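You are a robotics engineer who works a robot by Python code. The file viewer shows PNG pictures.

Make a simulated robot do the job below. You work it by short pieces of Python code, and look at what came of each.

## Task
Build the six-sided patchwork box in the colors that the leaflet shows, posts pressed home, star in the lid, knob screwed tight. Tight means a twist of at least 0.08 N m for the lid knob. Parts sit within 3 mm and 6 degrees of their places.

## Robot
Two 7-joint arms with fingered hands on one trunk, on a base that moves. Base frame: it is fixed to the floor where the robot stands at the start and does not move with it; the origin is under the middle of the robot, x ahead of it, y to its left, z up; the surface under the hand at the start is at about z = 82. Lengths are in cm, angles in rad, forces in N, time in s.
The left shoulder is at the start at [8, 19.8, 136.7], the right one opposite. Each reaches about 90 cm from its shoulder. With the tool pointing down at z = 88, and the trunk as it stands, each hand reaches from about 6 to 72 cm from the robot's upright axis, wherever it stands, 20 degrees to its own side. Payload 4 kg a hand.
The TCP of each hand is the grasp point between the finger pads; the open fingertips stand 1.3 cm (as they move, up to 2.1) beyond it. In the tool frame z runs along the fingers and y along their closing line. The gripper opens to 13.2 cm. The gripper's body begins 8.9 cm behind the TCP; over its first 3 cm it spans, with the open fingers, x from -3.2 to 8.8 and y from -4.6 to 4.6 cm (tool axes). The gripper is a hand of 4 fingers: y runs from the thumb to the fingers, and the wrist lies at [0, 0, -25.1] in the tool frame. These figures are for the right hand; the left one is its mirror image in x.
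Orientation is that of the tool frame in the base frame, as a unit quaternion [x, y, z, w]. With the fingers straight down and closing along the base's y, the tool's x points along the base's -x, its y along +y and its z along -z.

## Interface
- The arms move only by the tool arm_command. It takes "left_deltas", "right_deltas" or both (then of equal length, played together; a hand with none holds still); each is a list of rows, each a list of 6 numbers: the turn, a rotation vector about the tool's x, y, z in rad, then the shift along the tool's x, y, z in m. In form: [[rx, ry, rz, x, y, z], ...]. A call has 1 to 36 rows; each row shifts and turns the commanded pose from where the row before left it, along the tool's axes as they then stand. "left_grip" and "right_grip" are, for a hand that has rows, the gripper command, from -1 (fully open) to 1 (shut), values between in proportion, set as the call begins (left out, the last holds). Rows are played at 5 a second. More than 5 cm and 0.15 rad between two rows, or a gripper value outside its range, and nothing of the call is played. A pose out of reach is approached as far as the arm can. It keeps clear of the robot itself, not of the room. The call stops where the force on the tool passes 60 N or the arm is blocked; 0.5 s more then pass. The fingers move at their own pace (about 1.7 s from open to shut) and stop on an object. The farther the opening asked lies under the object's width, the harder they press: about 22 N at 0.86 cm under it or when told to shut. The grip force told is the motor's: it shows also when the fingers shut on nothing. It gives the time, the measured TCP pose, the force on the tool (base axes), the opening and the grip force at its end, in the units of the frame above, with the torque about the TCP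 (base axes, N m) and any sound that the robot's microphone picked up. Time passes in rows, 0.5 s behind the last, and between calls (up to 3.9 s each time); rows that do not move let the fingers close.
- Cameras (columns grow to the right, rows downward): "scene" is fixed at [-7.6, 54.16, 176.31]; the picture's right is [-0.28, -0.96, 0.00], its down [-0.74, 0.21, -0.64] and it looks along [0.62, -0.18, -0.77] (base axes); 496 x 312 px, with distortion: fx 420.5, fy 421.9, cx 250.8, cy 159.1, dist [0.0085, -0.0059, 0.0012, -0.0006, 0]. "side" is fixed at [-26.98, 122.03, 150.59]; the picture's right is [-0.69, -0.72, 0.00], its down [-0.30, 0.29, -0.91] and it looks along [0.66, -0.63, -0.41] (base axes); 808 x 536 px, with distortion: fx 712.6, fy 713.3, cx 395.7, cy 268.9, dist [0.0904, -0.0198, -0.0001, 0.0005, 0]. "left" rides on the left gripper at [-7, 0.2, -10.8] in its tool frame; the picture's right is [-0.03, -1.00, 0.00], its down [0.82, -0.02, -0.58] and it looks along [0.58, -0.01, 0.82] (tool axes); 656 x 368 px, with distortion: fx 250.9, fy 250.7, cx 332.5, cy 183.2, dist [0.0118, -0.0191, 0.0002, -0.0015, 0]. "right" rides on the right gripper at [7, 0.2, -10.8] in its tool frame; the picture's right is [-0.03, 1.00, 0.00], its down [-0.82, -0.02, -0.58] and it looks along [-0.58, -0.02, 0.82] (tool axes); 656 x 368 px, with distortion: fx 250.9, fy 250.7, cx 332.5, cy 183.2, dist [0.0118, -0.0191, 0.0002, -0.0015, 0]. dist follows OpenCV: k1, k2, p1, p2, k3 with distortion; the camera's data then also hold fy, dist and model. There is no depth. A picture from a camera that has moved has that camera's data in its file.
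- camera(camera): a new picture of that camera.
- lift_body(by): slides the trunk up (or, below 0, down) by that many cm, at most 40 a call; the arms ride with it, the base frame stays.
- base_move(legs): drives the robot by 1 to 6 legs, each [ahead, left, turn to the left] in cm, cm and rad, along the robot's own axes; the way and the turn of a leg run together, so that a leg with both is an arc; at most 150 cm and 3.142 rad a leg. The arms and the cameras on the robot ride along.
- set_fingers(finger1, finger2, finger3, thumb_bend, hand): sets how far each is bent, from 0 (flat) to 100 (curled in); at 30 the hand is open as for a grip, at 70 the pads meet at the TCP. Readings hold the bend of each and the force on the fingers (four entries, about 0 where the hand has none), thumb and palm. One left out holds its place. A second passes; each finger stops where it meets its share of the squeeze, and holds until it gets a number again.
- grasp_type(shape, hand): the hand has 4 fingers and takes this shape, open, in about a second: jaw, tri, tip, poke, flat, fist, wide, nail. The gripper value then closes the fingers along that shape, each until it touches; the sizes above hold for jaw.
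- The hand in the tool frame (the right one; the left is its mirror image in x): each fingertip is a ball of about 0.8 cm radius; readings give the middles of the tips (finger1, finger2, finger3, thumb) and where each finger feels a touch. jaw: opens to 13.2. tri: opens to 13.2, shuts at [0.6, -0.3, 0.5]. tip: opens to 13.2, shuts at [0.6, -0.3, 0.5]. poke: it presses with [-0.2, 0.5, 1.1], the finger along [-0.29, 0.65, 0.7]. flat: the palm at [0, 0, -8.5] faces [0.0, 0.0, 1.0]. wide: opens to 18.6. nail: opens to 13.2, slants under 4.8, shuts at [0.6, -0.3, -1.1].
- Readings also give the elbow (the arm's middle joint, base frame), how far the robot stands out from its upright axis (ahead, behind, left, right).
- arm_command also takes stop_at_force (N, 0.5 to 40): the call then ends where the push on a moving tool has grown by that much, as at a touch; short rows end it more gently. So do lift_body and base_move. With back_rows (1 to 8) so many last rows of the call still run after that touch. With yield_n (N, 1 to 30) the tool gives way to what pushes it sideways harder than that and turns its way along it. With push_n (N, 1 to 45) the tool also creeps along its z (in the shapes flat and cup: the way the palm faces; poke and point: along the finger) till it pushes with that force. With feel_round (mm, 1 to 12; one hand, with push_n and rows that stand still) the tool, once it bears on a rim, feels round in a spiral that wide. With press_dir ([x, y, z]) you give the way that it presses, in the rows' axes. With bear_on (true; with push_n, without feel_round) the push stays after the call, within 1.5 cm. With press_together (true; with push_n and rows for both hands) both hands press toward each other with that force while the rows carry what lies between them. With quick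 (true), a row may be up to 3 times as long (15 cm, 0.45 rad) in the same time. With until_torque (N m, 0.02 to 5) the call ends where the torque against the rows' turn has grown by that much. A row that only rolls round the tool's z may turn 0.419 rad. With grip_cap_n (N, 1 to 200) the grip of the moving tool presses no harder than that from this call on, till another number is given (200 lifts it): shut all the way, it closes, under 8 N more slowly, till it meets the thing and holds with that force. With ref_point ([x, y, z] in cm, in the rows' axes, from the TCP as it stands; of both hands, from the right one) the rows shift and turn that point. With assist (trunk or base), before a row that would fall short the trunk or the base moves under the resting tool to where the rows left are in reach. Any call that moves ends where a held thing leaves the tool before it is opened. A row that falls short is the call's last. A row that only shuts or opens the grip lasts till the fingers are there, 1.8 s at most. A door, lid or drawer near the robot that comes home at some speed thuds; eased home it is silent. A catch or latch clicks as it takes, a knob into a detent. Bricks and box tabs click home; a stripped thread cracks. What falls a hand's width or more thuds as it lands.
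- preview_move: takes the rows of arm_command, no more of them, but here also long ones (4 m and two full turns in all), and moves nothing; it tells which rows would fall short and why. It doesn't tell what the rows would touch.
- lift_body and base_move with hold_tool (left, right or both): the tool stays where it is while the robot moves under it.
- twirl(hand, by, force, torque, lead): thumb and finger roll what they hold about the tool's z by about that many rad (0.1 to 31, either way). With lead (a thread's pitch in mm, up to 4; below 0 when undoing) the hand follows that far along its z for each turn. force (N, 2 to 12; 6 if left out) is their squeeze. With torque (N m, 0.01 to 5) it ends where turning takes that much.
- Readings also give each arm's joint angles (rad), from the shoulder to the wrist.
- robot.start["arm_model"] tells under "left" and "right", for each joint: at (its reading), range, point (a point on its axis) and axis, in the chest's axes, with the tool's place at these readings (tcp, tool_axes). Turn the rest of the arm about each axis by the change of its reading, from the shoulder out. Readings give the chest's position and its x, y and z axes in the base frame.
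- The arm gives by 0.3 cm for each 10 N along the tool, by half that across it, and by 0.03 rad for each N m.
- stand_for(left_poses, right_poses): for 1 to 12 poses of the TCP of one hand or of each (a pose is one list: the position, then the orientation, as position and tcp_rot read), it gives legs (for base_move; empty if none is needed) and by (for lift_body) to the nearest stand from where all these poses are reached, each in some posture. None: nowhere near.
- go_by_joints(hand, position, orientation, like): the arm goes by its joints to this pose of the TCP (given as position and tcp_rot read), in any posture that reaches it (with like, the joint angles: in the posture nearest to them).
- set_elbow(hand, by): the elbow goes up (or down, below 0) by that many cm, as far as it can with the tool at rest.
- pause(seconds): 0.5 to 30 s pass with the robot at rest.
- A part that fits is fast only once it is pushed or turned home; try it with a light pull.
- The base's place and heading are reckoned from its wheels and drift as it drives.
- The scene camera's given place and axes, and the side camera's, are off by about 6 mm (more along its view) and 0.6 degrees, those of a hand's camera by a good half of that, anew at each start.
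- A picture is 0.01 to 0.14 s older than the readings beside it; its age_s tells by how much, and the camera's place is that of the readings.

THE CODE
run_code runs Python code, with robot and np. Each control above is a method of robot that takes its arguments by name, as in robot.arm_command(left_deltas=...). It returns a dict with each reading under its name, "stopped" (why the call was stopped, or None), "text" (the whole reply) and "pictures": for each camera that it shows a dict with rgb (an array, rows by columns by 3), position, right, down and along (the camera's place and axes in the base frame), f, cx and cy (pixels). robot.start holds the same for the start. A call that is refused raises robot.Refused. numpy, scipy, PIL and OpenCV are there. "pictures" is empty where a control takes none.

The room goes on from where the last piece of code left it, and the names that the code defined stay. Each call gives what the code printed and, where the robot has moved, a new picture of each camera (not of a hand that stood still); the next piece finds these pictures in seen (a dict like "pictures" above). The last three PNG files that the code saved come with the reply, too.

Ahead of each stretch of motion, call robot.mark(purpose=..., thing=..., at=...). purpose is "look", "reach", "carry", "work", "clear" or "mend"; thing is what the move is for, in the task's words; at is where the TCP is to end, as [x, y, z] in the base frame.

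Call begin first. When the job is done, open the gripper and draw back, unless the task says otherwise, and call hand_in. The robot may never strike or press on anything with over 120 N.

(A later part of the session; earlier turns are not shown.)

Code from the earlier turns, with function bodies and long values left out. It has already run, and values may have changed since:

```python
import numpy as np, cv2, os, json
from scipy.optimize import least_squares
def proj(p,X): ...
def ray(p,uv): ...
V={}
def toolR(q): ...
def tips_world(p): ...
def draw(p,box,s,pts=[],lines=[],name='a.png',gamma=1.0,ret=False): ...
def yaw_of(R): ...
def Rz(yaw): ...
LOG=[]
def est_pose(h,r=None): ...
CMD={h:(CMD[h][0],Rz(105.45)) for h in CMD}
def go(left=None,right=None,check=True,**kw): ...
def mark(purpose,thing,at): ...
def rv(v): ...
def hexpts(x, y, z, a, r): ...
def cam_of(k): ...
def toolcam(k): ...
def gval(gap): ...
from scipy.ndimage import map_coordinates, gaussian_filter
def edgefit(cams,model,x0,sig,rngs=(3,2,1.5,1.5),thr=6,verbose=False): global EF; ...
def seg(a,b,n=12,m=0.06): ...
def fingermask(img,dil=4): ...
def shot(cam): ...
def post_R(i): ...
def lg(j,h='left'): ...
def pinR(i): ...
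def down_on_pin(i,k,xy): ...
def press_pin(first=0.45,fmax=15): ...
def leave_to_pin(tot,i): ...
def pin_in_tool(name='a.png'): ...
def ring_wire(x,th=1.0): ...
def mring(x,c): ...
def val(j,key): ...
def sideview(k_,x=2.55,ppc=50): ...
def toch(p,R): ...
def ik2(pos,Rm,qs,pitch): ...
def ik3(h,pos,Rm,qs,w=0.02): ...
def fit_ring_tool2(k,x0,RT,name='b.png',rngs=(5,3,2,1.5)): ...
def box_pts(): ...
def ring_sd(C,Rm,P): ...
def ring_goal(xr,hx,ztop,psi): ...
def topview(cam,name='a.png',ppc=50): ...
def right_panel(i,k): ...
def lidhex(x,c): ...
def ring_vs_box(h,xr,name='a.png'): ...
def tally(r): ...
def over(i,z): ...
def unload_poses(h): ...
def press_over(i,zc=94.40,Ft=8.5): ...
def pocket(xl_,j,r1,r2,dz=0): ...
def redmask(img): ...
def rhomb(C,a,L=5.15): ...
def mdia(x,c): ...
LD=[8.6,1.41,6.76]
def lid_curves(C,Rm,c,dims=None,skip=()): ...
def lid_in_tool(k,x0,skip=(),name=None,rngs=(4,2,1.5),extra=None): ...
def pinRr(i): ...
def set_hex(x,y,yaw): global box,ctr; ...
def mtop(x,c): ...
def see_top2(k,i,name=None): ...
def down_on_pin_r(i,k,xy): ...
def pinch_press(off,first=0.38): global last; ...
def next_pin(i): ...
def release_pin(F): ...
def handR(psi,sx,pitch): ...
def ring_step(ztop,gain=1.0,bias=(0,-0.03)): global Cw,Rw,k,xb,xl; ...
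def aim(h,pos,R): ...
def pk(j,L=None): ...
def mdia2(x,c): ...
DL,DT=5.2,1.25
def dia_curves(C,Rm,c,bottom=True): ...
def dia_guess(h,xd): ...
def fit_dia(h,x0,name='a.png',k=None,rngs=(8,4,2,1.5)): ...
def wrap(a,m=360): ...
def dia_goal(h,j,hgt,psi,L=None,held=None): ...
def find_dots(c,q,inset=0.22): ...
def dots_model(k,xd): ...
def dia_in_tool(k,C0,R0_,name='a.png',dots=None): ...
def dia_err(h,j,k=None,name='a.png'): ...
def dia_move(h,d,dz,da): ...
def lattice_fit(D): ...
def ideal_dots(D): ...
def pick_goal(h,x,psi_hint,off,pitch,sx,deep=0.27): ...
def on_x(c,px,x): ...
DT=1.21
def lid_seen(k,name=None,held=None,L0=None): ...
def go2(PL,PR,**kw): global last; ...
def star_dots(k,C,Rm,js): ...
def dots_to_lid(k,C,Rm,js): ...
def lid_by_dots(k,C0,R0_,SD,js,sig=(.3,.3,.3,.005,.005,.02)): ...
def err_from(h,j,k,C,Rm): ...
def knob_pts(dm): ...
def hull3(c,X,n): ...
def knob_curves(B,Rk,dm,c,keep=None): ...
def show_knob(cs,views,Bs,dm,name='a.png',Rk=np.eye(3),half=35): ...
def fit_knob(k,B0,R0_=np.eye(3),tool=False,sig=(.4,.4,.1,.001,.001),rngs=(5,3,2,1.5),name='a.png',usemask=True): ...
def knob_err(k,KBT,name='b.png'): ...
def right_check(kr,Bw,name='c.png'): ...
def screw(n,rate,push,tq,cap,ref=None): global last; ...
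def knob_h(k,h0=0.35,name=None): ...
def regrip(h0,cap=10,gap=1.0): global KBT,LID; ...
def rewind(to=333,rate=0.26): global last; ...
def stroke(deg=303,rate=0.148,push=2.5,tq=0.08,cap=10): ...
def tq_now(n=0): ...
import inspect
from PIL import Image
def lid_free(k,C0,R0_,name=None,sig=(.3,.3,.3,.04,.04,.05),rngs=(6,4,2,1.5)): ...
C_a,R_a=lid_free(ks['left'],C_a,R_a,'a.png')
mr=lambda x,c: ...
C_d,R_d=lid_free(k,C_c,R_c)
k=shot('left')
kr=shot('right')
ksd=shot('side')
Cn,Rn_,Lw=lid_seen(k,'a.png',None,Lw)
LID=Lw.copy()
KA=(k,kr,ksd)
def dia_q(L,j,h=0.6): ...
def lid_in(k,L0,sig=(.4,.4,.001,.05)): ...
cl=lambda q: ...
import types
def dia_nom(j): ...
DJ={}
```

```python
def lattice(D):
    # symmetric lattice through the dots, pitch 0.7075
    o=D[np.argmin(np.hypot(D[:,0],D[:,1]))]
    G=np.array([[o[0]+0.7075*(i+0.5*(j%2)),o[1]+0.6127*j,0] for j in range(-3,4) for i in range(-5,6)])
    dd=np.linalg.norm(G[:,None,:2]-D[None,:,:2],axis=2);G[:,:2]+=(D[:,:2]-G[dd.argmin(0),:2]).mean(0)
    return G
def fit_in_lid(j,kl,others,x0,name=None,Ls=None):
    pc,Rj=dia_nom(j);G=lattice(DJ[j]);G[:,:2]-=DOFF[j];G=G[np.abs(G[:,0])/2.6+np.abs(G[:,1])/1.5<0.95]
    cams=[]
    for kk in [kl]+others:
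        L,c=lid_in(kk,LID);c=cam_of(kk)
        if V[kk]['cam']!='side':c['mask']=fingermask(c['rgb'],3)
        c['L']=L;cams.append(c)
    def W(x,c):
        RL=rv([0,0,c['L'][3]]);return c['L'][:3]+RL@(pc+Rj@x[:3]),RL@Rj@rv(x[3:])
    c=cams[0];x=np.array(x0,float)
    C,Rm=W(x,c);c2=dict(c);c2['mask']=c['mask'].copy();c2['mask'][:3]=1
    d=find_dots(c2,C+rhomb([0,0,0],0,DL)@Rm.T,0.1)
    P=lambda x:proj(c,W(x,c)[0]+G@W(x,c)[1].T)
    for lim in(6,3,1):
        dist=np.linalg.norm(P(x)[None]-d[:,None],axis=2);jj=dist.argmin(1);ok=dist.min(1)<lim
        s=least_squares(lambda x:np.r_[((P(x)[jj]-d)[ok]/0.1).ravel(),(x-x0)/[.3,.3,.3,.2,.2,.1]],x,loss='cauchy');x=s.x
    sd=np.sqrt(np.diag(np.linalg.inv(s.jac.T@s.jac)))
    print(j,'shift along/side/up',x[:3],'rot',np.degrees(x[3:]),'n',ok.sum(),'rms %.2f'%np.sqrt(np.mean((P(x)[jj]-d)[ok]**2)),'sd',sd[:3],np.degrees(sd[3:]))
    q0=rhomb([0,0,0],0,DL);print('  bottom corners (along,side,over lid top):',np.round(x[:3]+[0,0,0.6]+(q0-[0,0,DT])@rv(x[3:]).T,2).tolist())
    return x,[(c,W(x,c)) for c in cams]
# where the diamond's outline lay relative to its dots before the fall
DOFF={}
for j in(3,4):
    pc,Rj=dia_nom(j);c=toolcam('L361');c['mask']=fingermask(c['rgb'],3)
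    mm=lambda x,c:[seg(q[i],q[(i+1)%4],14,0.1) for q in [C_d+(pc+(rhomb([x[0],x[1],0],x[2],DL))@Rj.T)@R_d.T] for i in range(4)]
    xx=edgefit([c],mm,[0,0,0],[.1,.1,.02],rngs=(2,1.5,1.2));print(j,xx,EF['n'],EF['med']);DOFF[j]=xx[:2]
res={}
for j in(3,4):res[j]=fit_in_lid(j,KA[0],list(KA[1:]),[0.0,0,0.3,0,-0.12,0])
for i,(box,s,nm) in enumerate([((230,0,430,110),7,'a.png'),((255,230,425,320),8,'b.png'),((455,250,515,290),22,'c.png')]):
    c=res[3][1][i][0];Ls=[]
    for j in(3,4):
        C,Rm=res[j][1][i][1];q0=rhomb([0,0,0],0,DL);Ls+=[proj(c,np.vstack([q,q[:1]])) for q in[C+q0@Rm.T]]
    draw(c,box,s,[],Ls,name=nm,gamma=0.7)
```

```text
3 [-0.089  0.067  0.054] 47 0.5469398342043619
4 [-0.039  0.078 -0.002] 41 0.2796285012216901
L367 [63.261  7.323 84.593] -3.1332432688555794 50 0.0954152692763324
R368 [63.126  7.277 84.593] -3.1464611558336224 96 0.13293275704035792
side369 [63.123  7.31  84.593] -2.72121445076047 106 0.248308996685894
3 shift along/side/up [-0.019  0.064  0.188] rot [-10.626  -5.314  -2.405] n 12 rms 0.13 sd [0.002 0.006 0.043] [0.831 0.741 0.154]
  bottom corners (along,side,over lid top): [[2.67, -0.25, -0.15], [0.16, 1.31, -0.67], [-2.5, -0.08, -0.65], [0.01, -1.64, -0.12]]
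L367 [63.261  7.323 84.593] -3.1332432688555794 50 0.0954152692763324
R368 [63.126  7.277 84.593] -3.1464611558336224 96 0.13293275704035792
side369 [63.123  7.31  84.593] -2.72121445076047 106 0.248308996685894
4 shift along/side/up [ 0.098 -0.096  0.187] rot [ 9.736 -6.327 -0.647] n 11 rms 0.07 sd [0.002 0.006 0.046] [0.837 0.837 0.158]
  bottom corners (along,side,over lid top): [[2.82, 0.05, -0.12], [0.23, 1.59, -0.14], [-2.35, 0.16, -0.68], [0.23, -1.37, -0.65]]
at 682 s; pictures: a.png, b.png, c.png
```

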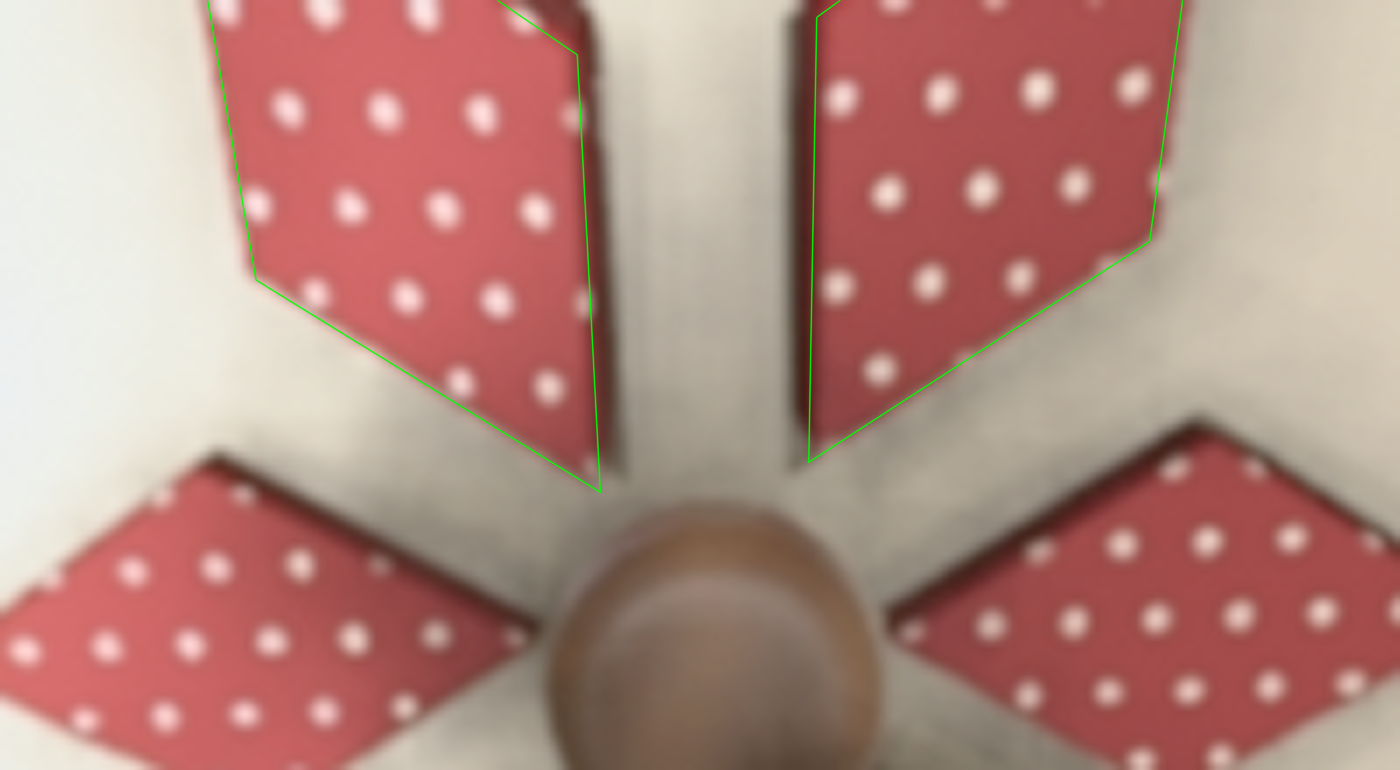

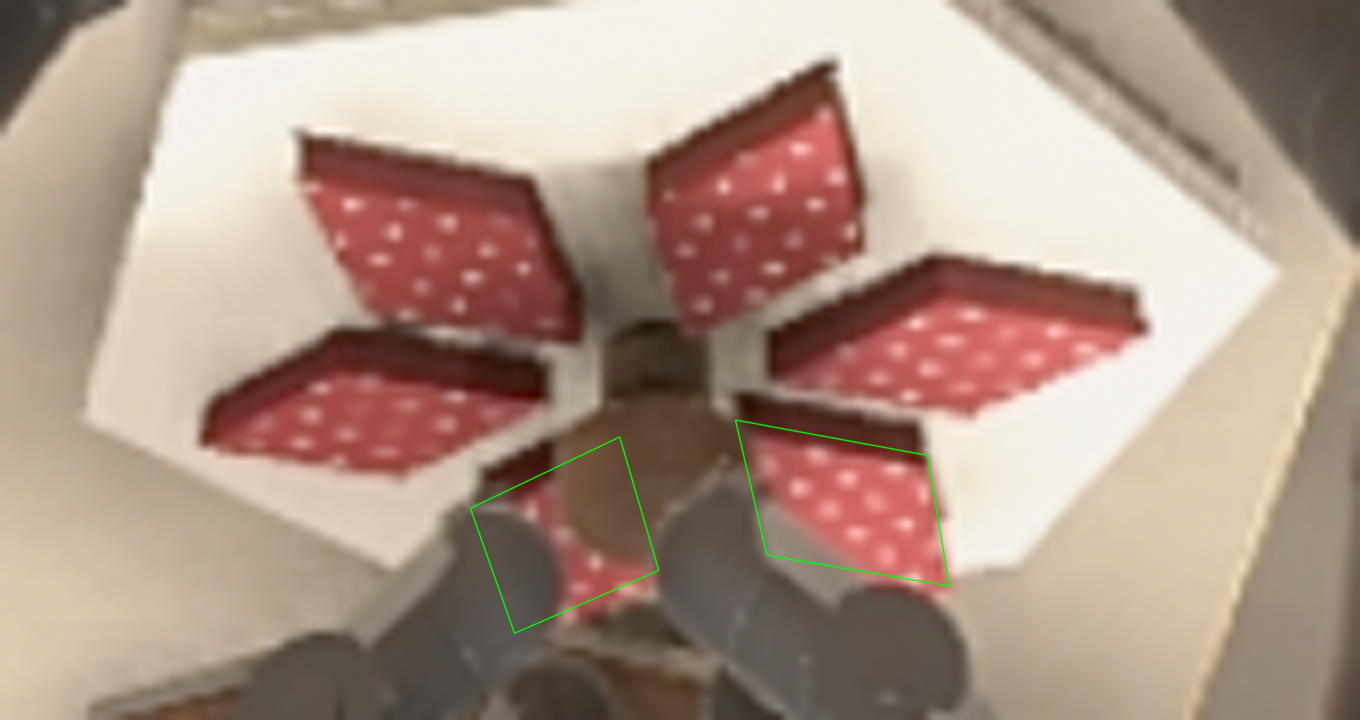

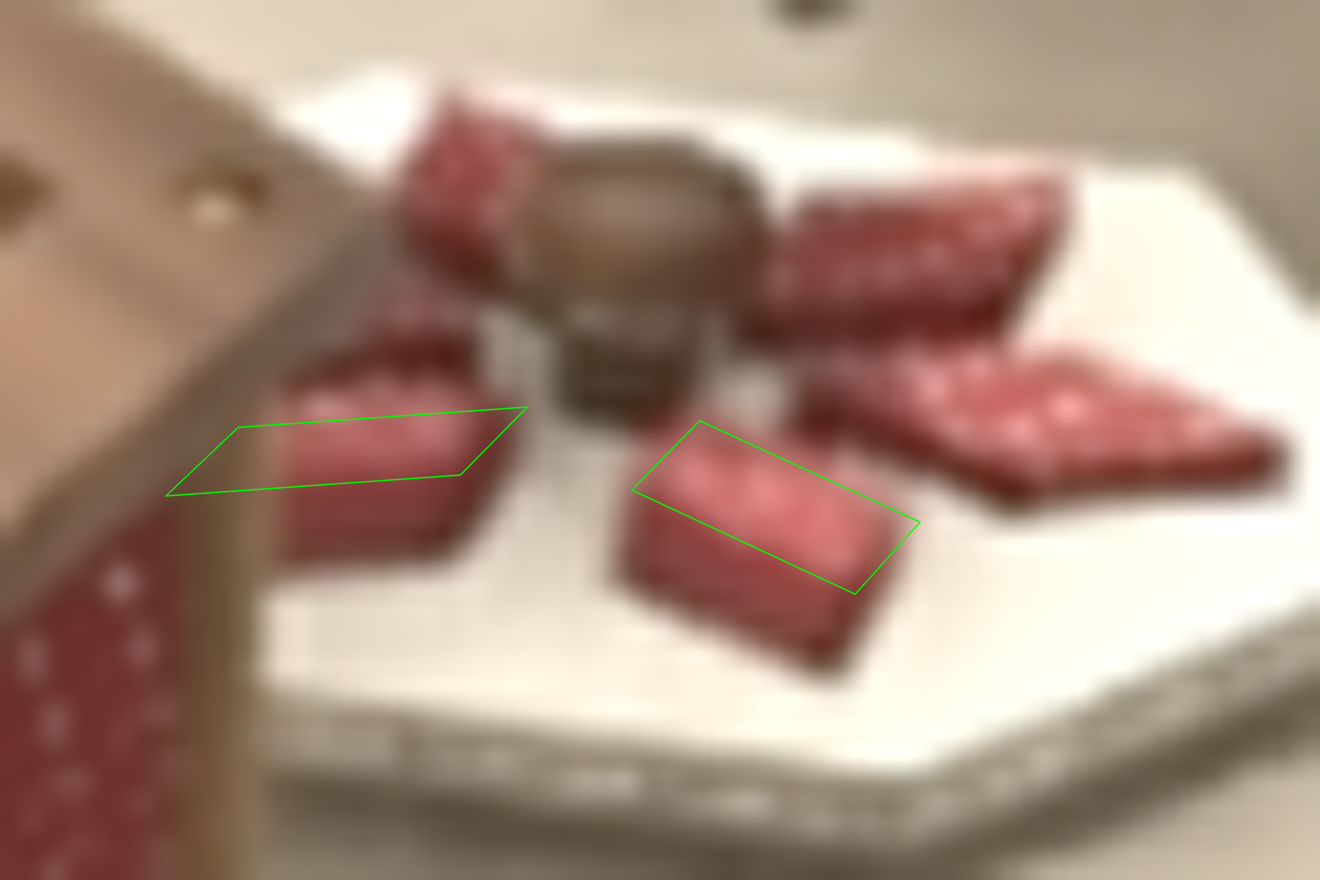

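```python
def row(j,h):
    L=LOG[j].split('\n');g=lambda p:next((l.split(':',1)[1].strip() for l in L if l.startswith(p)),'')
    print(j,g('time_s'),g(h+'_position'),'F',g(h+'_mean force') or g(h+'_contact_force'),'gap',g(h+'_finger_gap'),'gf',g(h+'_finger_force:'),g(h+'_shape'),g(h+'_bend'),'ff',g(h+'_finger forces'),g('stopped'))
sl=[j for j,t in enumerate(LOG) if 'left the tool' in t];print(sl)
for j in sl[:-1]:
    for i in range(j-9,j+1):row(i,'right' if 'right hand' in LOG[j].split('stopped')[-1] else 'left')
    print(LOG[j].split('\n')[-1])
print('--- wide holds')
for j,t in enumerate(LOG):
    for h in('left','right'):
        L=t.split('\n');g=lambda p:next((l.split(':',1)[1].strip() for l in L if l.startswith(p)),'')
        try:
            if float(g(h+'_finger_gap'))>13.5 and max(eval(g(h+'_finger forces')))>1:print(h[0],end=' ');row(j,h)
        except Exception as e:pass
```

```text
, 53.01, 95.56] F [-0.07, -0.26, -0.56] gap 14.78 gf 10.5 wide [24.0, 24.0, 23.0, 19.0] ff [11.6, 6.6, 10.7, 0.0, 7.6, 0.1] 
l 195 374.2 [54.27, 53.01, 95.57] F [-0.1, 0.0, -0.9] gap 14.78 gf 10.1 wide [24.0, 24.0, 23.0, 19.0] ff [11.6, 6.6, 10.7, 0.1, 7.6, 0.1] 
l 196 375.9 [54.27, 53.01, 95.57] F [0.15, -0.12, -0.66] gap 14.78 gf 10.1 wide [24.0, 24.0, 23.0, 19.0] ff [11.6, 6.7, 10.7, 0.0, 7.5, 0.1] 
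l 197 378.4 [54.26, 53.01, 95.57] F [1.0, 0.0, -0.7] gap 14.88 gf 10.5 wide [24.0, 24.0, 23.0, 17.0] ff [12.3, 6.5, 11.1, 0.1, 7.9, 0.1] 
l 198 383.1 [61.23, 27.04, 94.59] F [-0.43, 0.16, -0.52] gap 14.83 gf 9.6 wide [24.0, 24.0, 23.0, 18.0] ff [12.1, 6.4, 10.8, 0.0, 7.8, 0.0] 
l 199 384.9 [61.25, 27.22, 93.42] F [0.01, -0.08, -0.59] gap 14.78 gf 10.1 wide [24.0, 24.0, 23.0, 20.0] ff [12.2, 6.0, 10.6, 0.1, 7.6, 0.1] 
l 200 386.5 [61.18, 27.2, 92.93] F [0.2, -0.6, 0.4] gap 14.78 gf 9.6 wide [24.0, 24.0, 23.0, 20.0] ff [12.1, 6.0, 10.6, 0.1, 7.7, 0.0] the force on the tool changed by as much as was asked; the commanded pose now lies on the row's line, as far along as the tool got
l 224 431.0 [61.46, 26.86, 92.94] F [-0.26, 0.04, 1.96] gap 14.93 gf 10.2 wide [25.0, 24.0, 23.0, 20.0] ff [9.7, 8.4, 8.2, 0.1, 8.9, 0.0] 
r 224 431.0 [80.43, -11.25, 84.02] F [-0.44, 0.3, 0.85] gap 14.99 gf 10.0 wide [25.0, 24.0, 24.0, 18.0] ff [9.3, 7.7, 8.9, 0.0, 7.6, 0.1] 
l 225 432.9 [61.35, 26.88, 95.21] F [0.0, -0.3, -0.7] gap 14.91 gf 10.2 wide [24.0, 24.0, 23.0, 20.0] ff [9.1, 8.9, 8.2, 0.0, 10.1, 0.0] 
r 225 432.9 [80.49, -11.23, 86.39] F [0.2, 0.1, 0.1] gap 14.95 gf 10.4 wide [25.0, 24.0, 24.0, 19.0] ff [8.4, 8.0, 8.8, 0.0, 7.4, 0.0] 
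l 226 437.0 [54.12, 53.08, 94.94] F [0.4, -0.6, -0.7] gap 14.92 gf 10.1 wide [24.0, 24.0, 24.0, 20.0] ff [8.6, 10.0, 7.7, 0.0, 10.8, 0.0] 
r 226 437.0 [62.55, 8.45, 85.17] F [1.4, -0.3, -1.6] gap 14.95 gf 10.1 wide [25.0, 24.0, 24.0, 19.0] ff [8.5, 7.8, 8.6, 0.1, 7.6, 0.0] 
l 227 438.5 [54.08, 53.04, 94.96] F [-0.4, 0.4, -0.7] gap 14.92 gf 10.4 wide [24.0, 24.0, 23.0, 20.0] ff [9.5, 8.8, 6.9, 0.0, 11.8, 0.0] 
r 227 438.5 [62.59, 8.34, 84.1] F [-0.1, -1.2, 1.5] gap 14.95 gf 9.8 wide [25.0, 24.0, 24.0, 19.0] ff [8.5, 7.7, 8.8, 0.1, 7.8, 0.1] 
l 228 440.0 [54.1, 53.05, 94.95] F [0.04, -0.03, -0.76] gap 14.92 gf 10.4 wide [24.0, 24.0, 23.0, 20.0] ff [9.5, 8.9, 6.8, 0.0, 11.6, 0.0] 
l 229 441.1 [54.1, 53.05, 94.95] F [-0.8, 0.3, -1.1] gap 14.92 gf 10.1 wide [24.0, 24.0, 23.0, 20.0] ff [9.5, 8.9, 6.8, 0.1, 11.7, 0.0] 
l 230 444.0 [54.07, 53.06, 94.96] F [-0.3, -0.19, -0.71] gap 14.94 gf 10.1 wide [24.0, 24.0, 24.0, 20.0] ff [9.4, 8.8, 6.5, 0.0, 12.0, 0.0] 
l 231 445.2 [54.07, 53.05, 94.93] F [0.3, 0.4, -0.9] gap 14.93 gf 10.0 wide [24.0, 24.0, 24.0, 20.0] ff [8.4, 9.4, 6.3, 0.0, 11.5, 0.1] 
l 232 446.4 [54.1, 52.99, 94.98] F [0.01, 0.13, -0.68] gap 14.93 gf 9.9 wide [24.0, 24.0, 24.0, 20.0] ff [8.3, 9.4, 6.4, 0.0, 11.6, 0.1] 
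l 233 447.3 [54.07, 52.99, 94.99] F [-0.2, -0.25, -0.29] gap 14.93 gf 10.1 wide [24.0, 24.0, 24.0, 20.0] ff [8.3, 9.3, 6.2, 0.0, 11.5, 0.1] 
l 234 447.8 [54.11, 52.99, 94.97] F [0.2, -0.6, -0.8] gap 14.93 gf 9.7 wide [24.0, 24.0, 24.0, 20.0] ff [8.4, 9.4, 6.2, 0.0, 11.5, 0.1] 
l 235 449.1 [54.1, 52.99, 94.98] F [-0.02, 0.19, -0.78] gap 14.93 gf 10.4 wide [24.0, 24.0, 24.0, 20.0] ff [8.2, 9.5, 6.3, 0.0, 11.4, 0.0] 
l 236 451.4 [54.03, 53.03, 94.87] F [-0.1, 0.6, -0.9] gap 14.93 gf 9.9 wide [24.0, 24.0, 24.0, 20.0] ff [8.3, 9.5, 6.3, 0.0, 11.5, 0.0] 
l 237 452.6 [54.03, 53.01, 94.88] F [0.2, -0.8, -1.1] gap 14.93 gf 9.4 wide [24.0, 24.0, 24.0, 20.0] ff [8.2, 9.4, 6.3, 0.1, 11.6, 0.1] 
l 238 454.0 [54.03, 53.01, 94.89] F [0.3, 0.02, -0.57] gap 14.93 gf 10.1 wide [24.0, 24.0, 24.0, 20.0] ff [8.2, 9.5, 6.3, 0.0, 11.4, 0.0] 
l 239 454.9 [54.0, 53.01, 94.89] F [-0.32, -0.57, -0.52] gap 14.97 gf 10.2 wide [24.0, 24.0, 24.0, 20.0] ff [8.2, 9.5, 6.0, 0.1, 11.9, 0.1] 
l 240 455.4 [54.03, 53.02, 94.88] F [0.7, 0.8, -0.4] gap 14.97 gf 9.8 wide [24.0, 24.0, 24.0, 20.0] ff [8.1, 9.5, 5.9, 0.0, 11.7, 0.1] 
l 241 457.3 [54.04, 53.01, 94.88] F [-0.06, -0.08, -0.48] gap 14.97 gf 10.7 wide [24.0, 24.0, 24.0, 20.0] ff [8.1, 9.5, 6.0, 0.1, 11.8, 0.0] 
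l 242 459.4 [54.02, 52.99, 94.9] F [0.5, -0.2, -0.7] gap 14.98 gf 10.3 wide [24.0, 24.0, 24.0, 20.0] ff [8.3, 9.3, 6.2, 0.0, 11.4, 0.0] 
l 243 461.0 [54.04, 52.99, 94.89] F [0.1, 0.7, -0.5] gap 14.98 gf 10.1 wide [24.0, 24.0, 24.0, 20.0] ff [8.2, 9.4, 6.2, 0.1, 11.4, 0.1] 
l 244 462.7 [54.04, 52.99, 94.89] F [0.23, -0.16, -0.56] gap 14.98 gf 9.8 wide [24.0, 24.0, 24.0, 20.0] ff [8.1, 9.3, 6.1, 0.0, 11.5, 0.1] 
l 245 463.6 [54.04, 52.9, 94.86] F [0.13, -0.34, -0.11] gap 14.86 gf 9.7 wide [24.0, 24.0, 24.0, 20.0] ff [8.0, 9.2, 5.9, 0.0, 11.6, 0.0] 
l 246 464.1 [54.08, 52.93, 94.83] F [-0.9, 0.0, -0.8] gap 14.86 gf 9.9 wide [24.0, 24.0, 24.0, 20.0] ff [8.0, 9.4, 5.9, 0.1, 11.4, 0.0] 
l 247 465.6 [54.07, 52.92, 94.85] F [-0.08, 0.16, -0.75] gap 14.86 gf 9.8 wide [24.0, 24.0, 24.0, 20.0] ff [8.0, 9.3, 5.9, 0.0, 11.5, 0.1] 
l 248 467.9 [54.08, 52.93, 94.84] F [-0.4, 0.1, -0.1] gap 14.86 gf 9.6 wide [24.0, 24.0, 24.0, 20.0] ff [8.0, 9.2, 5.9, 0.1, 11.5, 0.0] 
l 249 468.9 [54.07, 52.93, 94.85] F [0.0, -0.1, -1.7] gap 14.9 gf 9.2 wide [24.0, 24.0, 24.0, 21.0] ff [8.4, 9.8, 5.7, 0.1, 12.2, 0.1] 
l 250 470.3 [54.07, 52.93, 94.84] F [-0.23, -0.21, -0.85] gap 14.9 gf 10.1 wide [24.0, 24.0, 24.0, 21.0] ff [8.3, 9.6, 5.8, 0.0, 12.3, 0.0] 
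l 251 471.5 [54.06, 52.92, 94.84] F [-0.11, 0.1, -0.68] gap 14.9 gf 10.0 wide [24.0, 24.0, 24.0, 21.0] ff [8.2, 9.5, 5.8, 0.0, 12.0, 0.0] 
l 252 471.9 [54.09, 52.94, 94.82] F [-0.8, 0.2, -1.1] gap 14.9 gf 10.0 wide [24.0, 24.0, 24.0, 21.0] ff [8.2, 9.5, 5.8, 0.0, 11.9, 0.0] 
l 253 473.3 [54.07, 52.93, 94.84] F [-0.08, -0.23, -0.67] gap 14.9 gf 9.9 wide [24.0, 24.0, 24.0, 21.0] ff [8.2, 9.5, 5.8, 0.0, 12.0, 0.1] 
l 254 475.6 [54.05, 52.92, 94.85] F [0.4, 0.6, -0.4] gap 14.9 gf 9.9 wide [24.0, 24.0, 24.0, 21.0] ff [8.2, 9.5, 5.8, 0.0, 12.1, 0.1] 
l 255 476.7 [54.08, 52.94, 94.84] F [-0.1, 0.2, 0.3] gap 14.9 gf 9.5 wide [24.0, 24.0, 24.0, 21.0] ff [8.2, 9.6, 5.9, 0.1, 12.0, 0.0] 
l 256 478.2 [54.07, 52.94, 94.84] F [0.0, -0.02, -0.63] gap 14.9 gf 10.4 wide [24.0, 24.0, 24.0, 21.0] ff [8.3, 9.6, 5.7, 0.1, 12.0, 0.1] 
l 257 479.1 [54.04, 52.95, 94.83] F [0.05, -0.28, -0.31] gap 14.9 gf 9.9 wide [24.0, 24.0, 24.0, 21.0] ff [8.2, 9.5, 5.8, 0.0, 12.0, 0.0] 
l 258 479.6 [54.06, 52.94, 94.84] F [-0.4, -0.1, -0.3] gap 14.9 gf 10.0 wide [24.0, 24.0, 24.0, 21.0] ff [8.2, 9.6, 5.8, 0.1, 12.0, 0.0] 
l 259 481.9 [54.08, 52.94, 94.84] F [-0.06, -0.05, -0.62] gap 14.9 gf 9.9 wide [24.0, 24.0, 24.0, 21.0] ff [8.3, 9.5, 5.9, 0.0, 12.0, 0.1] 
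l 260 484.7 [54.09, 52.92, 94.84] F [-0.7, 0.7, 0.3] gap 14.9 gf 9.7 wide [24.0, 24.0, 24.0, 21.0] ff [8.2, 9.4, 5.8, 0.1, 12.0, 0.0] 
l 261 486.3 [54.08, 52.9, 94.85] F [0.6, 0.4, -0.6] gap 14.9 gf 10.2 wide [24.0, 24.0, 24.0, 21.0] ff [8.1, 9.5, 5.8, 0.1, 12.0, 0.0] 
l 262 487.9 [54.08, 52.9, 94.85] F [-0.01, 0.13, -0.46] gap 14.9 gf 9.8 wide [24.0, 24.0, 24.0, 21.0] ff [8.3, 9.5, 5.8, 0.0, 12.0, 0.0] 
l 263 488.8 [54.05, 52.9, 94.85] F [0.02, -0.06, -0.55] gap 14.9 gf 10.5 wide [24.0, 24.0, 24.0, 21.0] ff [8.2, 9.5, 5.8, 0.0, 12.0, 0.0] 
l 264 489.3 [54.07, 52.9, 94.84] F [-0.4, 0.1, -1.2] gap 14.9 gf 9.8 wide [24.0, 24.0, 24.0, 21.0] ff [8.3, 9.5, 5.8, 0.1, 11.9, 0.0] 
l 265 491.6 [54.08, 52.91, 94.85] F [-0.09, -0.09, -0.63] gap 14.9 gf 10.0 wide [24.0, 24.0, 24.0, 21.0] ff [8.2, 9.4, 5.8, 0.1, 12.0, 0.1] 
l 266 492.5 [54.08, 52.91, 94.84] F [0.6, 0.4, -0.7] gap 14.9 gf 10.4 wide [24.0, 24.0, 24.0, 21.0] ff [8.2, 9.5, 5.8, 0.0, 11.9, 0.0] 
l 267 496.8 [61.35, 26.74, 94.49] F [-0.16, 0.23, -0.67] gap 14.89 gf 10.2 wide [24.0, 24.0, 24.0, 21.0] ff [8.0, 9.1, 5.4, 0.0, 11.9, 0.1] 
l 268 498.1 [61.55, 26.92, 93.97] F [0.35, 0.16, -0.63] gap 14.89 gf 10.2 wide [24.0, 24.0, 24.0, 21.0] ff [8.1, 9.2, 5.5, 0.1, 11.9, 0.0] 
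l 269 499.2 [61.36, 26.91, 93.54] F [0.06, 0.0, -0.77] gap 14.89 gf 10.1 wide [24.0, 24.0, 24.0, 21.0] ff [8.2, 9.1, 5.5, 0.1, 11.8, 0.0]
at 682 s; pictures: none, as the robot has not moved
```

```python
print(sl)
for j in sl[:-1]:
    h='right' if 'right hand' in LOG[j].split('stopped')[-1] else 'left'
    for i in range(j-6,j+1):row(i,h)
print('--- lid carried by the right hand')
for i in range(221,230):row(i,'right')
for i in (224,225,226,227):print([l for l in LOG[i].split('\n') if l.startswith(('right_touch','right_fingertips','right_tcp_rot'))])
for i in (222,223,224,225,269,270,271):print(i,[l for l in LOG[i].split('\n') if l.startswith(('left_touch','left_fingertips','left_finger_gap','left_position'))])
```

```text
[143, 185, 338]
137 274.1 [67.76, 23.3, 93.35] F [-1.9, 0.3, 2.3] gap 0.84 gf 2.2 fingers [67.0, 32.0, 32.0, 69.0] ff [3.6, 0.0, 0.0, 0.0, 1.0, 0.1] the force on the tool changed by as much as was asked; the commanded pose now lies on the row's line, as far along as the tool got
138 275.4 [67.64, 23.35, 92.46] F [-2.24, 0.59, 3.72] gap 1.14 gf 2.6 fingers [66.0, 32.0, 32.0, 69.0] ff [3.7, 0.0, 0.0, 0.0, 2.9, 0.1] 
139 276.4 [67.72, 23.36, 92.43] F [-0.47, -0.06, -0.22] gap 2.44 gf 0.1 fingers [63.0, 32.0, 32.0, 63.0] ff [0.0, 0.1, 0.1, 0.0, 0.1, 0.0] 
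140 279.1 [67.59, 30.83, 95.31] F [0.1, -0.1, 0.0] gap 2.4 gf 0.1 fingers [63.0, 32.0, 32.0, 63.0] ff [0.0, 0.1, 0.1, 0.1, 0.0, 0.0] 
141 280.0 [67.54, 30.7, 95.16] F [-0.12, 0.02, -0.05] gap 0.75 gf 0.1 fingers [68.0, 32.0, 32.0, 68.0] ff [0.0, 0.0, 0.0, 0.0, 0.0, 0.0] 
142 282.0 [67.7, 30.69, 93.45] F [0.1, -0.4, 0.4] gap 0.83 gf 1.0 fingers [68.0, 32.0, 32.0, 68.0] ff [0.4, 0.0, 0.0, 0.1, 0.6, 0.0] the force on the tool changed by as much as was asked; the commanded pose now lies on the row's line, as far along as the tool got
143 282.8 [67.7, 30.72, 93.48] F [-0.2, -0.5, 0.9] gap 0.83 gf 0.5 fingers [67.0, 32.0, 32.0, 69.0] ff [0.3, 0.0, 0.0, 0.0, 0.9, 0.1] the held thing left the tool; the commanded pose is now the measured one
179 331.3 [76.31, 4.16, 98.29] F [-0.5, -0.6, -0.8] gap 14.5 gf 13.9 wide [25.0, 25.0, 25.0, 21.0] ff [12.1, 12.6, 13.2, 0.0, 11.7, 0.0] 
180 332.7 [76.3, 4.17, 98.3] F [-0.16, 0.18, -0.6] gap 14.54 gf 13.9 wide [25.0, 25.0, 25.0, 20.0] ff [12.2, 12.7, 13.0, 0.1, 11.9, 0.0] 
181 335.7 [76.3, 4.18, 98.3] F [-0.3, 1.0, 0.1] gap 14.54 gf 13.8 wide [25.0, 25.0, 25.0, 20.0] ff [12.2, 12.6, 13.1, 0.0, 11.8, 0.0] 
182 337.5 [76.3, 4.17, 98.3] F [0.6, -0.9, -0.4] gap 14.54 gf 14.0 wide [25.0, 25.0, 25.0, 20.0] ff [12.3, 12.6, 13.2, 0.1, 11.9, 0.0] 
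183 338.9 [76.3, 4.17, 98.3] F [0.04, -0.03, -0.97] gap 14.54 gf 13.8 wide [25.0, 25.0, 25.0, 20.0] ff [12.3, 12.6, 13.2, 0.1, 11.8, 0.0] 
184 341.3 [76.29, 4.17, 98.3] F [-0.4, 0.2, -0.7] gap 14.54 gf 13.8 wide [25.0, 25.0, 25.0, 20.0] ff [12.2, 12.7, 13.1, 0.0, 11.9, 0.0] 
185 343.6 [62.59, 24.92, 97.73] F [0.3, -0.8, -0.2] gap 12.2 gf 11.1 wide [36.0, 36.0, 36.0, 33.0] ff [0.0, 0.1, 0.0, 0.0, 0.0, 0.0] the held thing left the tool; the commanded pose is now the measured one
--- lid carried by the right hand
221 425.8 [80.24, -11.45, 91.45] F [-0.5, 0.4, -0.5] gap 17.31 gf 0.0 wide [11.0, 10.0, 11.0, 0.0] ff [0.1, 0.0, 0.0, 0.0, 0.0, 0.0] 
222 428.1 [80.47, -11.06, 85.66] F [0.02, 0.28, -0.17] gap 16.44 gf 0.0 wide [16.0, 15.0, 15.0, 6.0] ff [0.1, 0.0, 0.1, 0.0, 0.0, 0.0] 
223 429.8 [80.47, -11.25, 83.99] F [0.09, 0.32, 0.27] gap 15.85 gf 0.1 wide [17.0, 17.0, 17.0, 12.0] ff [0.0, 0.0, 0.1, 0.0, 0.0, 0.1] 
224 431.0 [80.43, -11.25, 84.02] F [-0.44, 0.3, 0.85] gap 14.99 gf 10.0 wide [25.0, 24.0, 24.0, 18.0] ff [9.3, 7.7, 8.9, 0.0, 7.6, 0.1] 
225 432.9 [80.49, -11.23, 86.39] F [0.2, 0.1, 0.1] gap 14.95 gf 10.4 wide [25.0, 24.0, 24.0, 19.0] ff [8.4, 8.0, 8.8, 0.0, 7.4, 0.0] 
226 437.0 [62.55, 8.45, 85.17] F [1.4, -0.3, -1.6] gap 14.95 gf 10.1 wide [25.0, 24.0, 24.0, 19.0] ff [8.5, 7.8, 8.6, 0.1, 7.6, 0.0] 
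227 438.5 [62.59, 8.34, 84.1] F [-0.1, -1.2, 1.5] gap 14.95 gf 9.8 wide [25.0, 24.0, 24.0, 19.0] ff [8.5, 7.7, 8.8, 0.1, 7.8, 0.1] 
228 440.0 [62.56, 8.41, 84.1] F [0.18, -0.14, 0.09] gap 16.22 gf 0.0 wide [16.0, 16.0, 16.0, 8.0] ff [0.0, 0.0, 0.0, 0.0, 0.0, 0.1] 
229 441.1 [62.61, 8.45, 88.86] F [0.5, 0.7, 0.4] gap 16.22 gf 0.1 wide [15.0, 16.0, 16.0, 10.0] ff [0.0, 0.0, 0.0, 0.0, 0.0, 0.0] 
['right_tcp_rot: [-0.385, 0.923, 0.001, 0.0]', 'right_fingertips: [[1.8, 8.04, 0.12], [-1.83, 7.92, 0.17], [-1.77, -8.08, 0.08], [1.87, -8.04, 0.09]]', 'right_touch: [[1.78, 7.39, -0.36], [-1.86, 7.4, -0.37], [-1.8, -7.46, -0.39], [1.78, -7.43, -0.41]]']
['right_tcp_rot: [-0.385, 0.923, 0.0, 0.0]', 'right_fingertips: [[1.8, 8.04, 0.12], [-1.83, 7.92, 0.17], [-1.77, -8.08, 0.08], [1.87, -8.04, 0.09]]', 'right_touch: [[1.75, 7.45, -0.44], [-1.78, 7.43, -0.34], [-1.88, -7.46, -0.41], [1.8, -7.48, -0.27]]']
['right_tcp_rot: [-0.385, 0.923, 0.0, 0.0]', 'right_fingertips: [[1.8, 8.04, 0.12], [-1.83, 7.92, 0.17], [-1.77, -8.08, 0.08], [1.87, -8.04, 0.09]]', 'right_touch: [[1.79, 7.42, -0.38], [-1.77, 7.45, -0.29], [-1.77, -7.48, -0.35], [1.82, -7.51, -0.3]]']
['right_tcp_rot: [-0.385, 0.923, 0.0, 0.0]', 'right_fingertips: [[1.8, 8.04, 0.12], [-1.86, 8.04, 0.09], [-1.77, -8.08, 0.08], [1.87, -8.04, 0.09]]', 'right_touch: [[1.83, 7.38, -0.39], [-1.87, 7.38, -0.37], [-1.74, -7.48, -0.32], [1.78, -7.46, -0.3]]']
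222 ['left_position: [61.18, 27.14, 96.74]', 'left_finger_gap: 16.56', 'left_fingertips: [[-1.75, 9.04, -0.51], [1.73, 8.96, -0.67], [1.81, -9.07, -0.44], [-1.9, -9.06, -0.62]]']
223 ['left_position: [61.3, 26.73, 92.88]', 'left_finger_gap: 15.81', 'left_fingertips: [[-1.78, 8.68, -0.27], [1.77, 8.73, -0.3], [1.8, -8.64, -0.25], [-1.93, -8.7, -0.31]]']
224 ['left_position: [61.46, 26.86, 92.94]', 'left_finger_gap: 14.93', 'left_fingertips: [[-1.76, 8.0, 0.09], [1.81, 7.99, 0.09], [1.82, -8.23, 0.05], [-1.89, -8.19, 0.1]]', 'left_touch: [[-1.77, 7.37, -0.58], [1.8, 7.44, -0.52], [1.81, -7.48, -0.59], [-1.92, -7.46, -0.53]]']
225 ['left_position: [61.35, 26.88, 95.21]', 'left_finger_gap: 14.91', 'left_fingertips: [[-1.76, 8.0, 0.09], [1.81, 7.99, 0.09], [1.82, -8.23, 0.05], [-1.83, -8.16, 0.13]]', 'left_touch: [[-1.86, 7.44, -0.53], [1.74, 7.4, -0.63], [1.8, -7.51, -0.5], [-1.88, -7.51, -0.45]]']
269 ['left_position: [61.36, 26.91, 93.54]', 'left_finger_gap: 14.89', 'left_fingertips: [[-1.79, 7.98, 0.1], [1.75, 8.11, 0.11], [1.8, -8.06, -0.01], [-1.93, -7.98, 0.11]]', 'left_touch: [[-1.79, 7.38, -0.49], [1.88, 7.44, -0.6], [1.83, -7.49, -0.52], [-1.83, -7.45, -0.52]]']
270 ['left_position: [61.36, 26.91, 93.56]', 'left_finger_gap: 16.5', 'left_fingertips: [[-1.79, 9.09, -0.48], [1.8, 8.99, -0.6], [1.9, -9.04, -0.62], [-1.92, -9.12, -0.65]]']
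271 ['left_position: [61.52, 26.95, 96.85]', 'left_finger_gap: 16.5', 'left_fingertips: [[-1.79, 9.09, -0.48], [1.8, 8.99, -0.6], [1.82, -9.13, -0.49], [-1.92, -9.12, -0.65]]']
at 682 s; pictures: none, as the robot has not moved
```

```python
def knob_top(k,C,Rm,h=2.55,n=161,r=1.25):
    c=toolcam(k);g=np.linspace(-r,r,n);X,Y=np.meshgrid(g,-g)
    P=C+np.c_[X.ravel(),Y.ravel(),np.full(X.size,h)]@Rm.T;q=proj(c,P).astype(np.float32)
    return cv2.remap(c['rgb'].astype(np.float32),q[:,0].reshape(n,n),q[:,1].reshape(n,n),cv2.INTER_CUBIC)
ims=[knob_top('L356',C_a,R_a),knob_top('L361',C_d,R_d),knob_top(KA[0],Cn,Rn_)]
hp=[]
for im in ims:
    g=np.log(im.sum(2)+5);h_=gaussian_filter(g,2)-gaussian_filter(g,14);hp.append(h_)
yy,xx=np.mgrid[:161,:161];mk=np.hypot(xx-80,yy-80)<55
for i in(1,2):
    sc_=[]
    for a in np.arange(-20,20.1,1):
        M=cv2.getRotationMatrix2D((80,80),a,1);w=cv2.warpAffine(hp[i],M,(161,161))
        sc_.append(max(np.corrcoef(np.roll(w,(dy,dx),(0,1))[mk],hp[0][mk])[0,1] for dx in range(-4,5,2) for dy in range(-4,5,2)))
    print(i,np.arange(-20,20.1,1)[np.argmax(sc_)],max(sc_))
top=np.hstack([np.clip(im*2,0,255) for im in ims]);bot=np.hstack([np.clip(128+h_*1500,0,255) for h_ in hp])
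Image.fromarray(np.vstack([top,np.repeat(bot[...,None],3,2)]).astype(np.uint8)).resize((1449,966),Image.BICUBIC).save('a.png')
for j in range(328,336):print(j,[l for l in LOG[j].split('\n') if l.startswith(('left_torque','stopped'))],'%.1f'%yaw_of(toolR(eval([l for l in LOG[j].split('\n') if l.startswith('left_tcp_rot')][0].split(':')[1]))))
ang=LID[3]+np.radians(120);eb=np.array([np.cos(ang),np.sin(ang),0]);et=np.array([-eb[1],eb[0],0])
for j in(3,4):
    C,Rm=res[j][1][0][1];q=C+rhomb([0,0,0],0,DL)@Rm.T-res[j][1][0][0]['L'][:3];print(j,np.round(np.c_[q@eb,q@et,q[:,2]],2).tolist())
print(LID,np.degrees(ang),CMD['left'],est_pose('left'))
```

```text
1 -4.0 0.917424544415625
2 -18.0 0.6406261506353935
328 ['left_torque: [-0.07, -0.01, -0.02]'] 29.5
329 ['left_torque: [-0.01, 0.0, 0.0]'] 333.5
330 ['left_torque: [0.0, 0.0, 0.01]'] 333.3
331 ['left_torque: [0.0, 0.04, 0.01]', 'stopped in row 19 (left hand): the torque grew by the amount asked; the commanded pose is now the measured one'] 212.1
332 ['left_torque: [0.13, 0.03, 0.13]'] 203.9
333 ['left_torque: [0.12, 0.09, 0.14]'] 200.8
334 ['left_torque: [0.1, 0.07, 0.14]'] 200.5
335 ['left_torque: [-0.03, 0.0, 0.0]'] 201.4
3 [[5.77, 3.32, 1.04], [2.82, 3.41, 0.51], [1.21, 0.88, 0.54], [4.17, 0.78, 1.06]]
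4 [[5.8, -3.51, 1.07], [4.32, -0.89, 1.04], [1.37, -0.84, 0.5], [2.84, -3.45, 0.53]]
[63.276  7.329 84.593 -0.056] 116.7789203181133 (array([64.19 ,  5.073, 90.139]), array([[ 0.394, -0.919,  0.007],
       [-0.919, -0.394, -0.002],
       [ 0.004, -0.005, -1.   ]])) (array([64.156,  5.099, 90.124]), array([[ 0.394, -0.919,  0.007],
       [-0.919, -0.394, -0.001],
       [ 0.004, -0.005, -1.   ]]))
at 682 s; pictures: a.png
```

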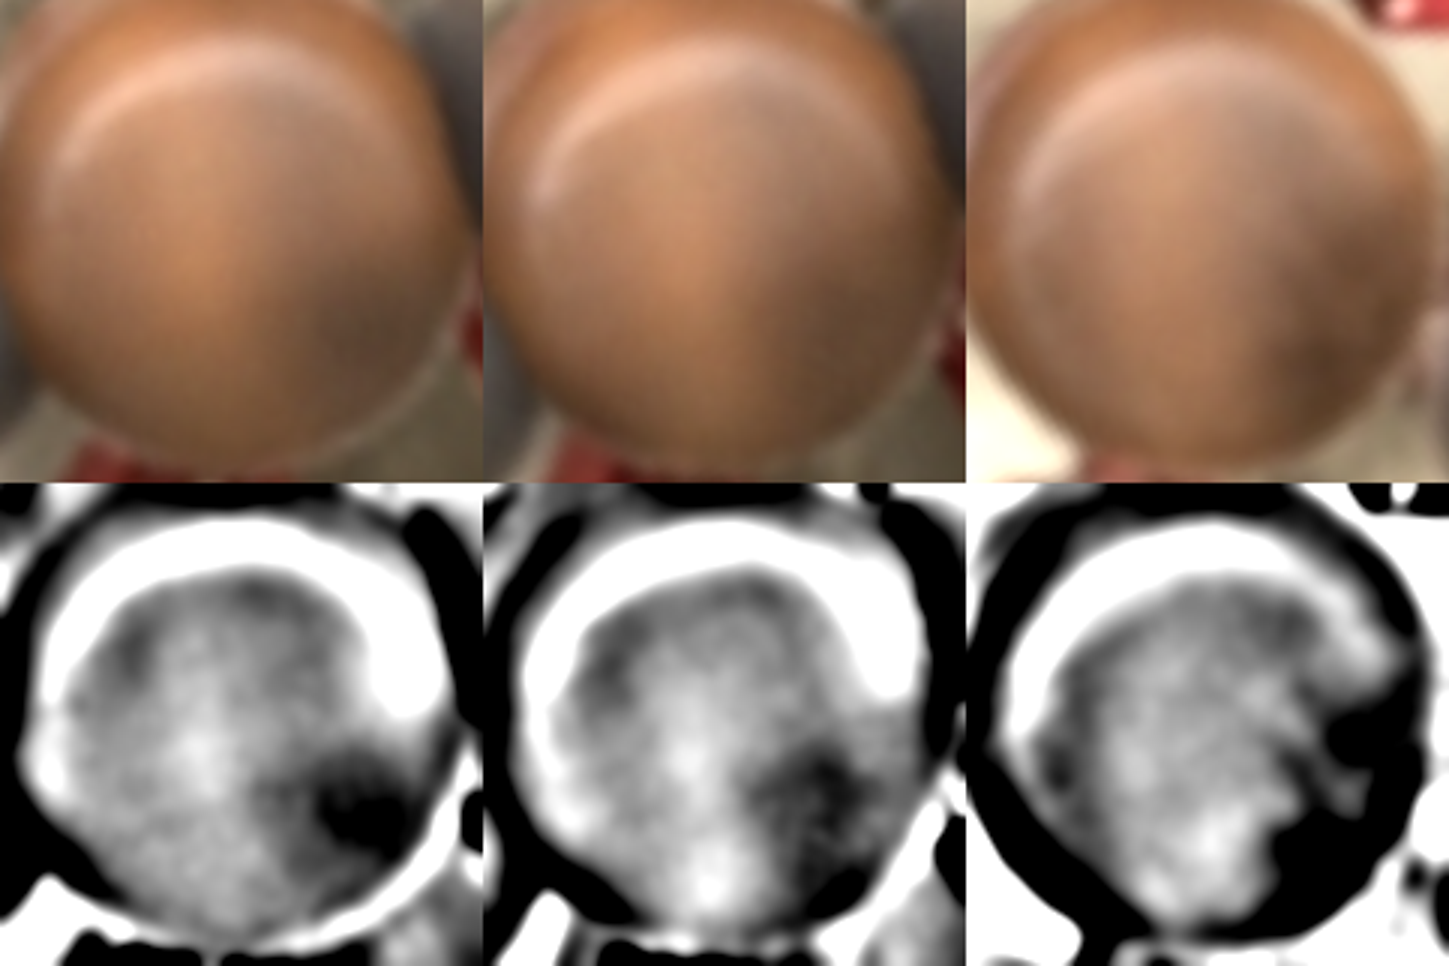

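```python
Rn7=Rz(np.degrees(ang)+90)
bt=lambda b,t,z:np.r_[(LID[:3]+b*eb+t*et)[:2],z]
ZN=84.6+1.57+0.53
mark('mend','star diamonds',bt(4.57,0,ZN))
r=go(left=[(bt(4.3,-0.04,89.2),Rn7),(bt(4.57,-0.04,ZN+0.05),Rn7)],lgrip=gval(2.4),step=1.6,rad=1.5,tail=2,grip_cap_n=5);tally(r)
k=shot('left');C_,R__,Lw=lid_seen(k,'a.png');print(C_,r['left_fingertips'],np.round(np.array(tips_world('left') if False else [0]),2))
e=est_pose('left');T=e[0]+np.array(r['left_fingertips'])@e[1].T-Lw[:3];print('tips b,t,h',np.round(np.c_[T@eb,T@et,T[:,2]],2))
```

```text
left rows 7 cmd [61.253 11.427 86.75 ] est-cmd [-0.118  0.1    0.08 ] yaw 206.81 tilt [ 0.114 -0.242]
t=684.0 stopped=None
 left pos [61.1, 11.54, 86.79] F [0.2, -0.5, 3.0] T [-0.08, 0.01, 0.01] gap 2.49 gf 0.0 ff [0.1, 2.0, 0.4, 0.0, 0.1, 0.0]
  left_mean force: [0.25, -0.24, 1.47]
  left_touch: [None, [1.31, 1.96, 1.43], [1.44, -1.9, 1.38], None]
  right_mean force: [-0.09, -0.36, -0.27]
  left joints allow a turn about the tool's z of: [3.316, -2.793]
lid [63.215  7.413 84.619] yaw -3.34 tilt [0.029 0.064] n 65 med 0.14 sd [0.01  0.013 0.019]
[ 4.6   -0.002  2.233] [[-1.82, 2.06, 0.49], [1.84, 2.06, 0.53], [1.83, -1.96, 0.38], [-1.94, -2.0, 0.48]] [0]
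tips b,t,h [[ 6.43  2.07  1.71]
 [ 2.77  2.06  1.69]
 [ 2.78 -1.96  1.84]
 [ 6.55 -1.99  1.72]]
at 684 s; pictures: scene, left, side, a.png
```

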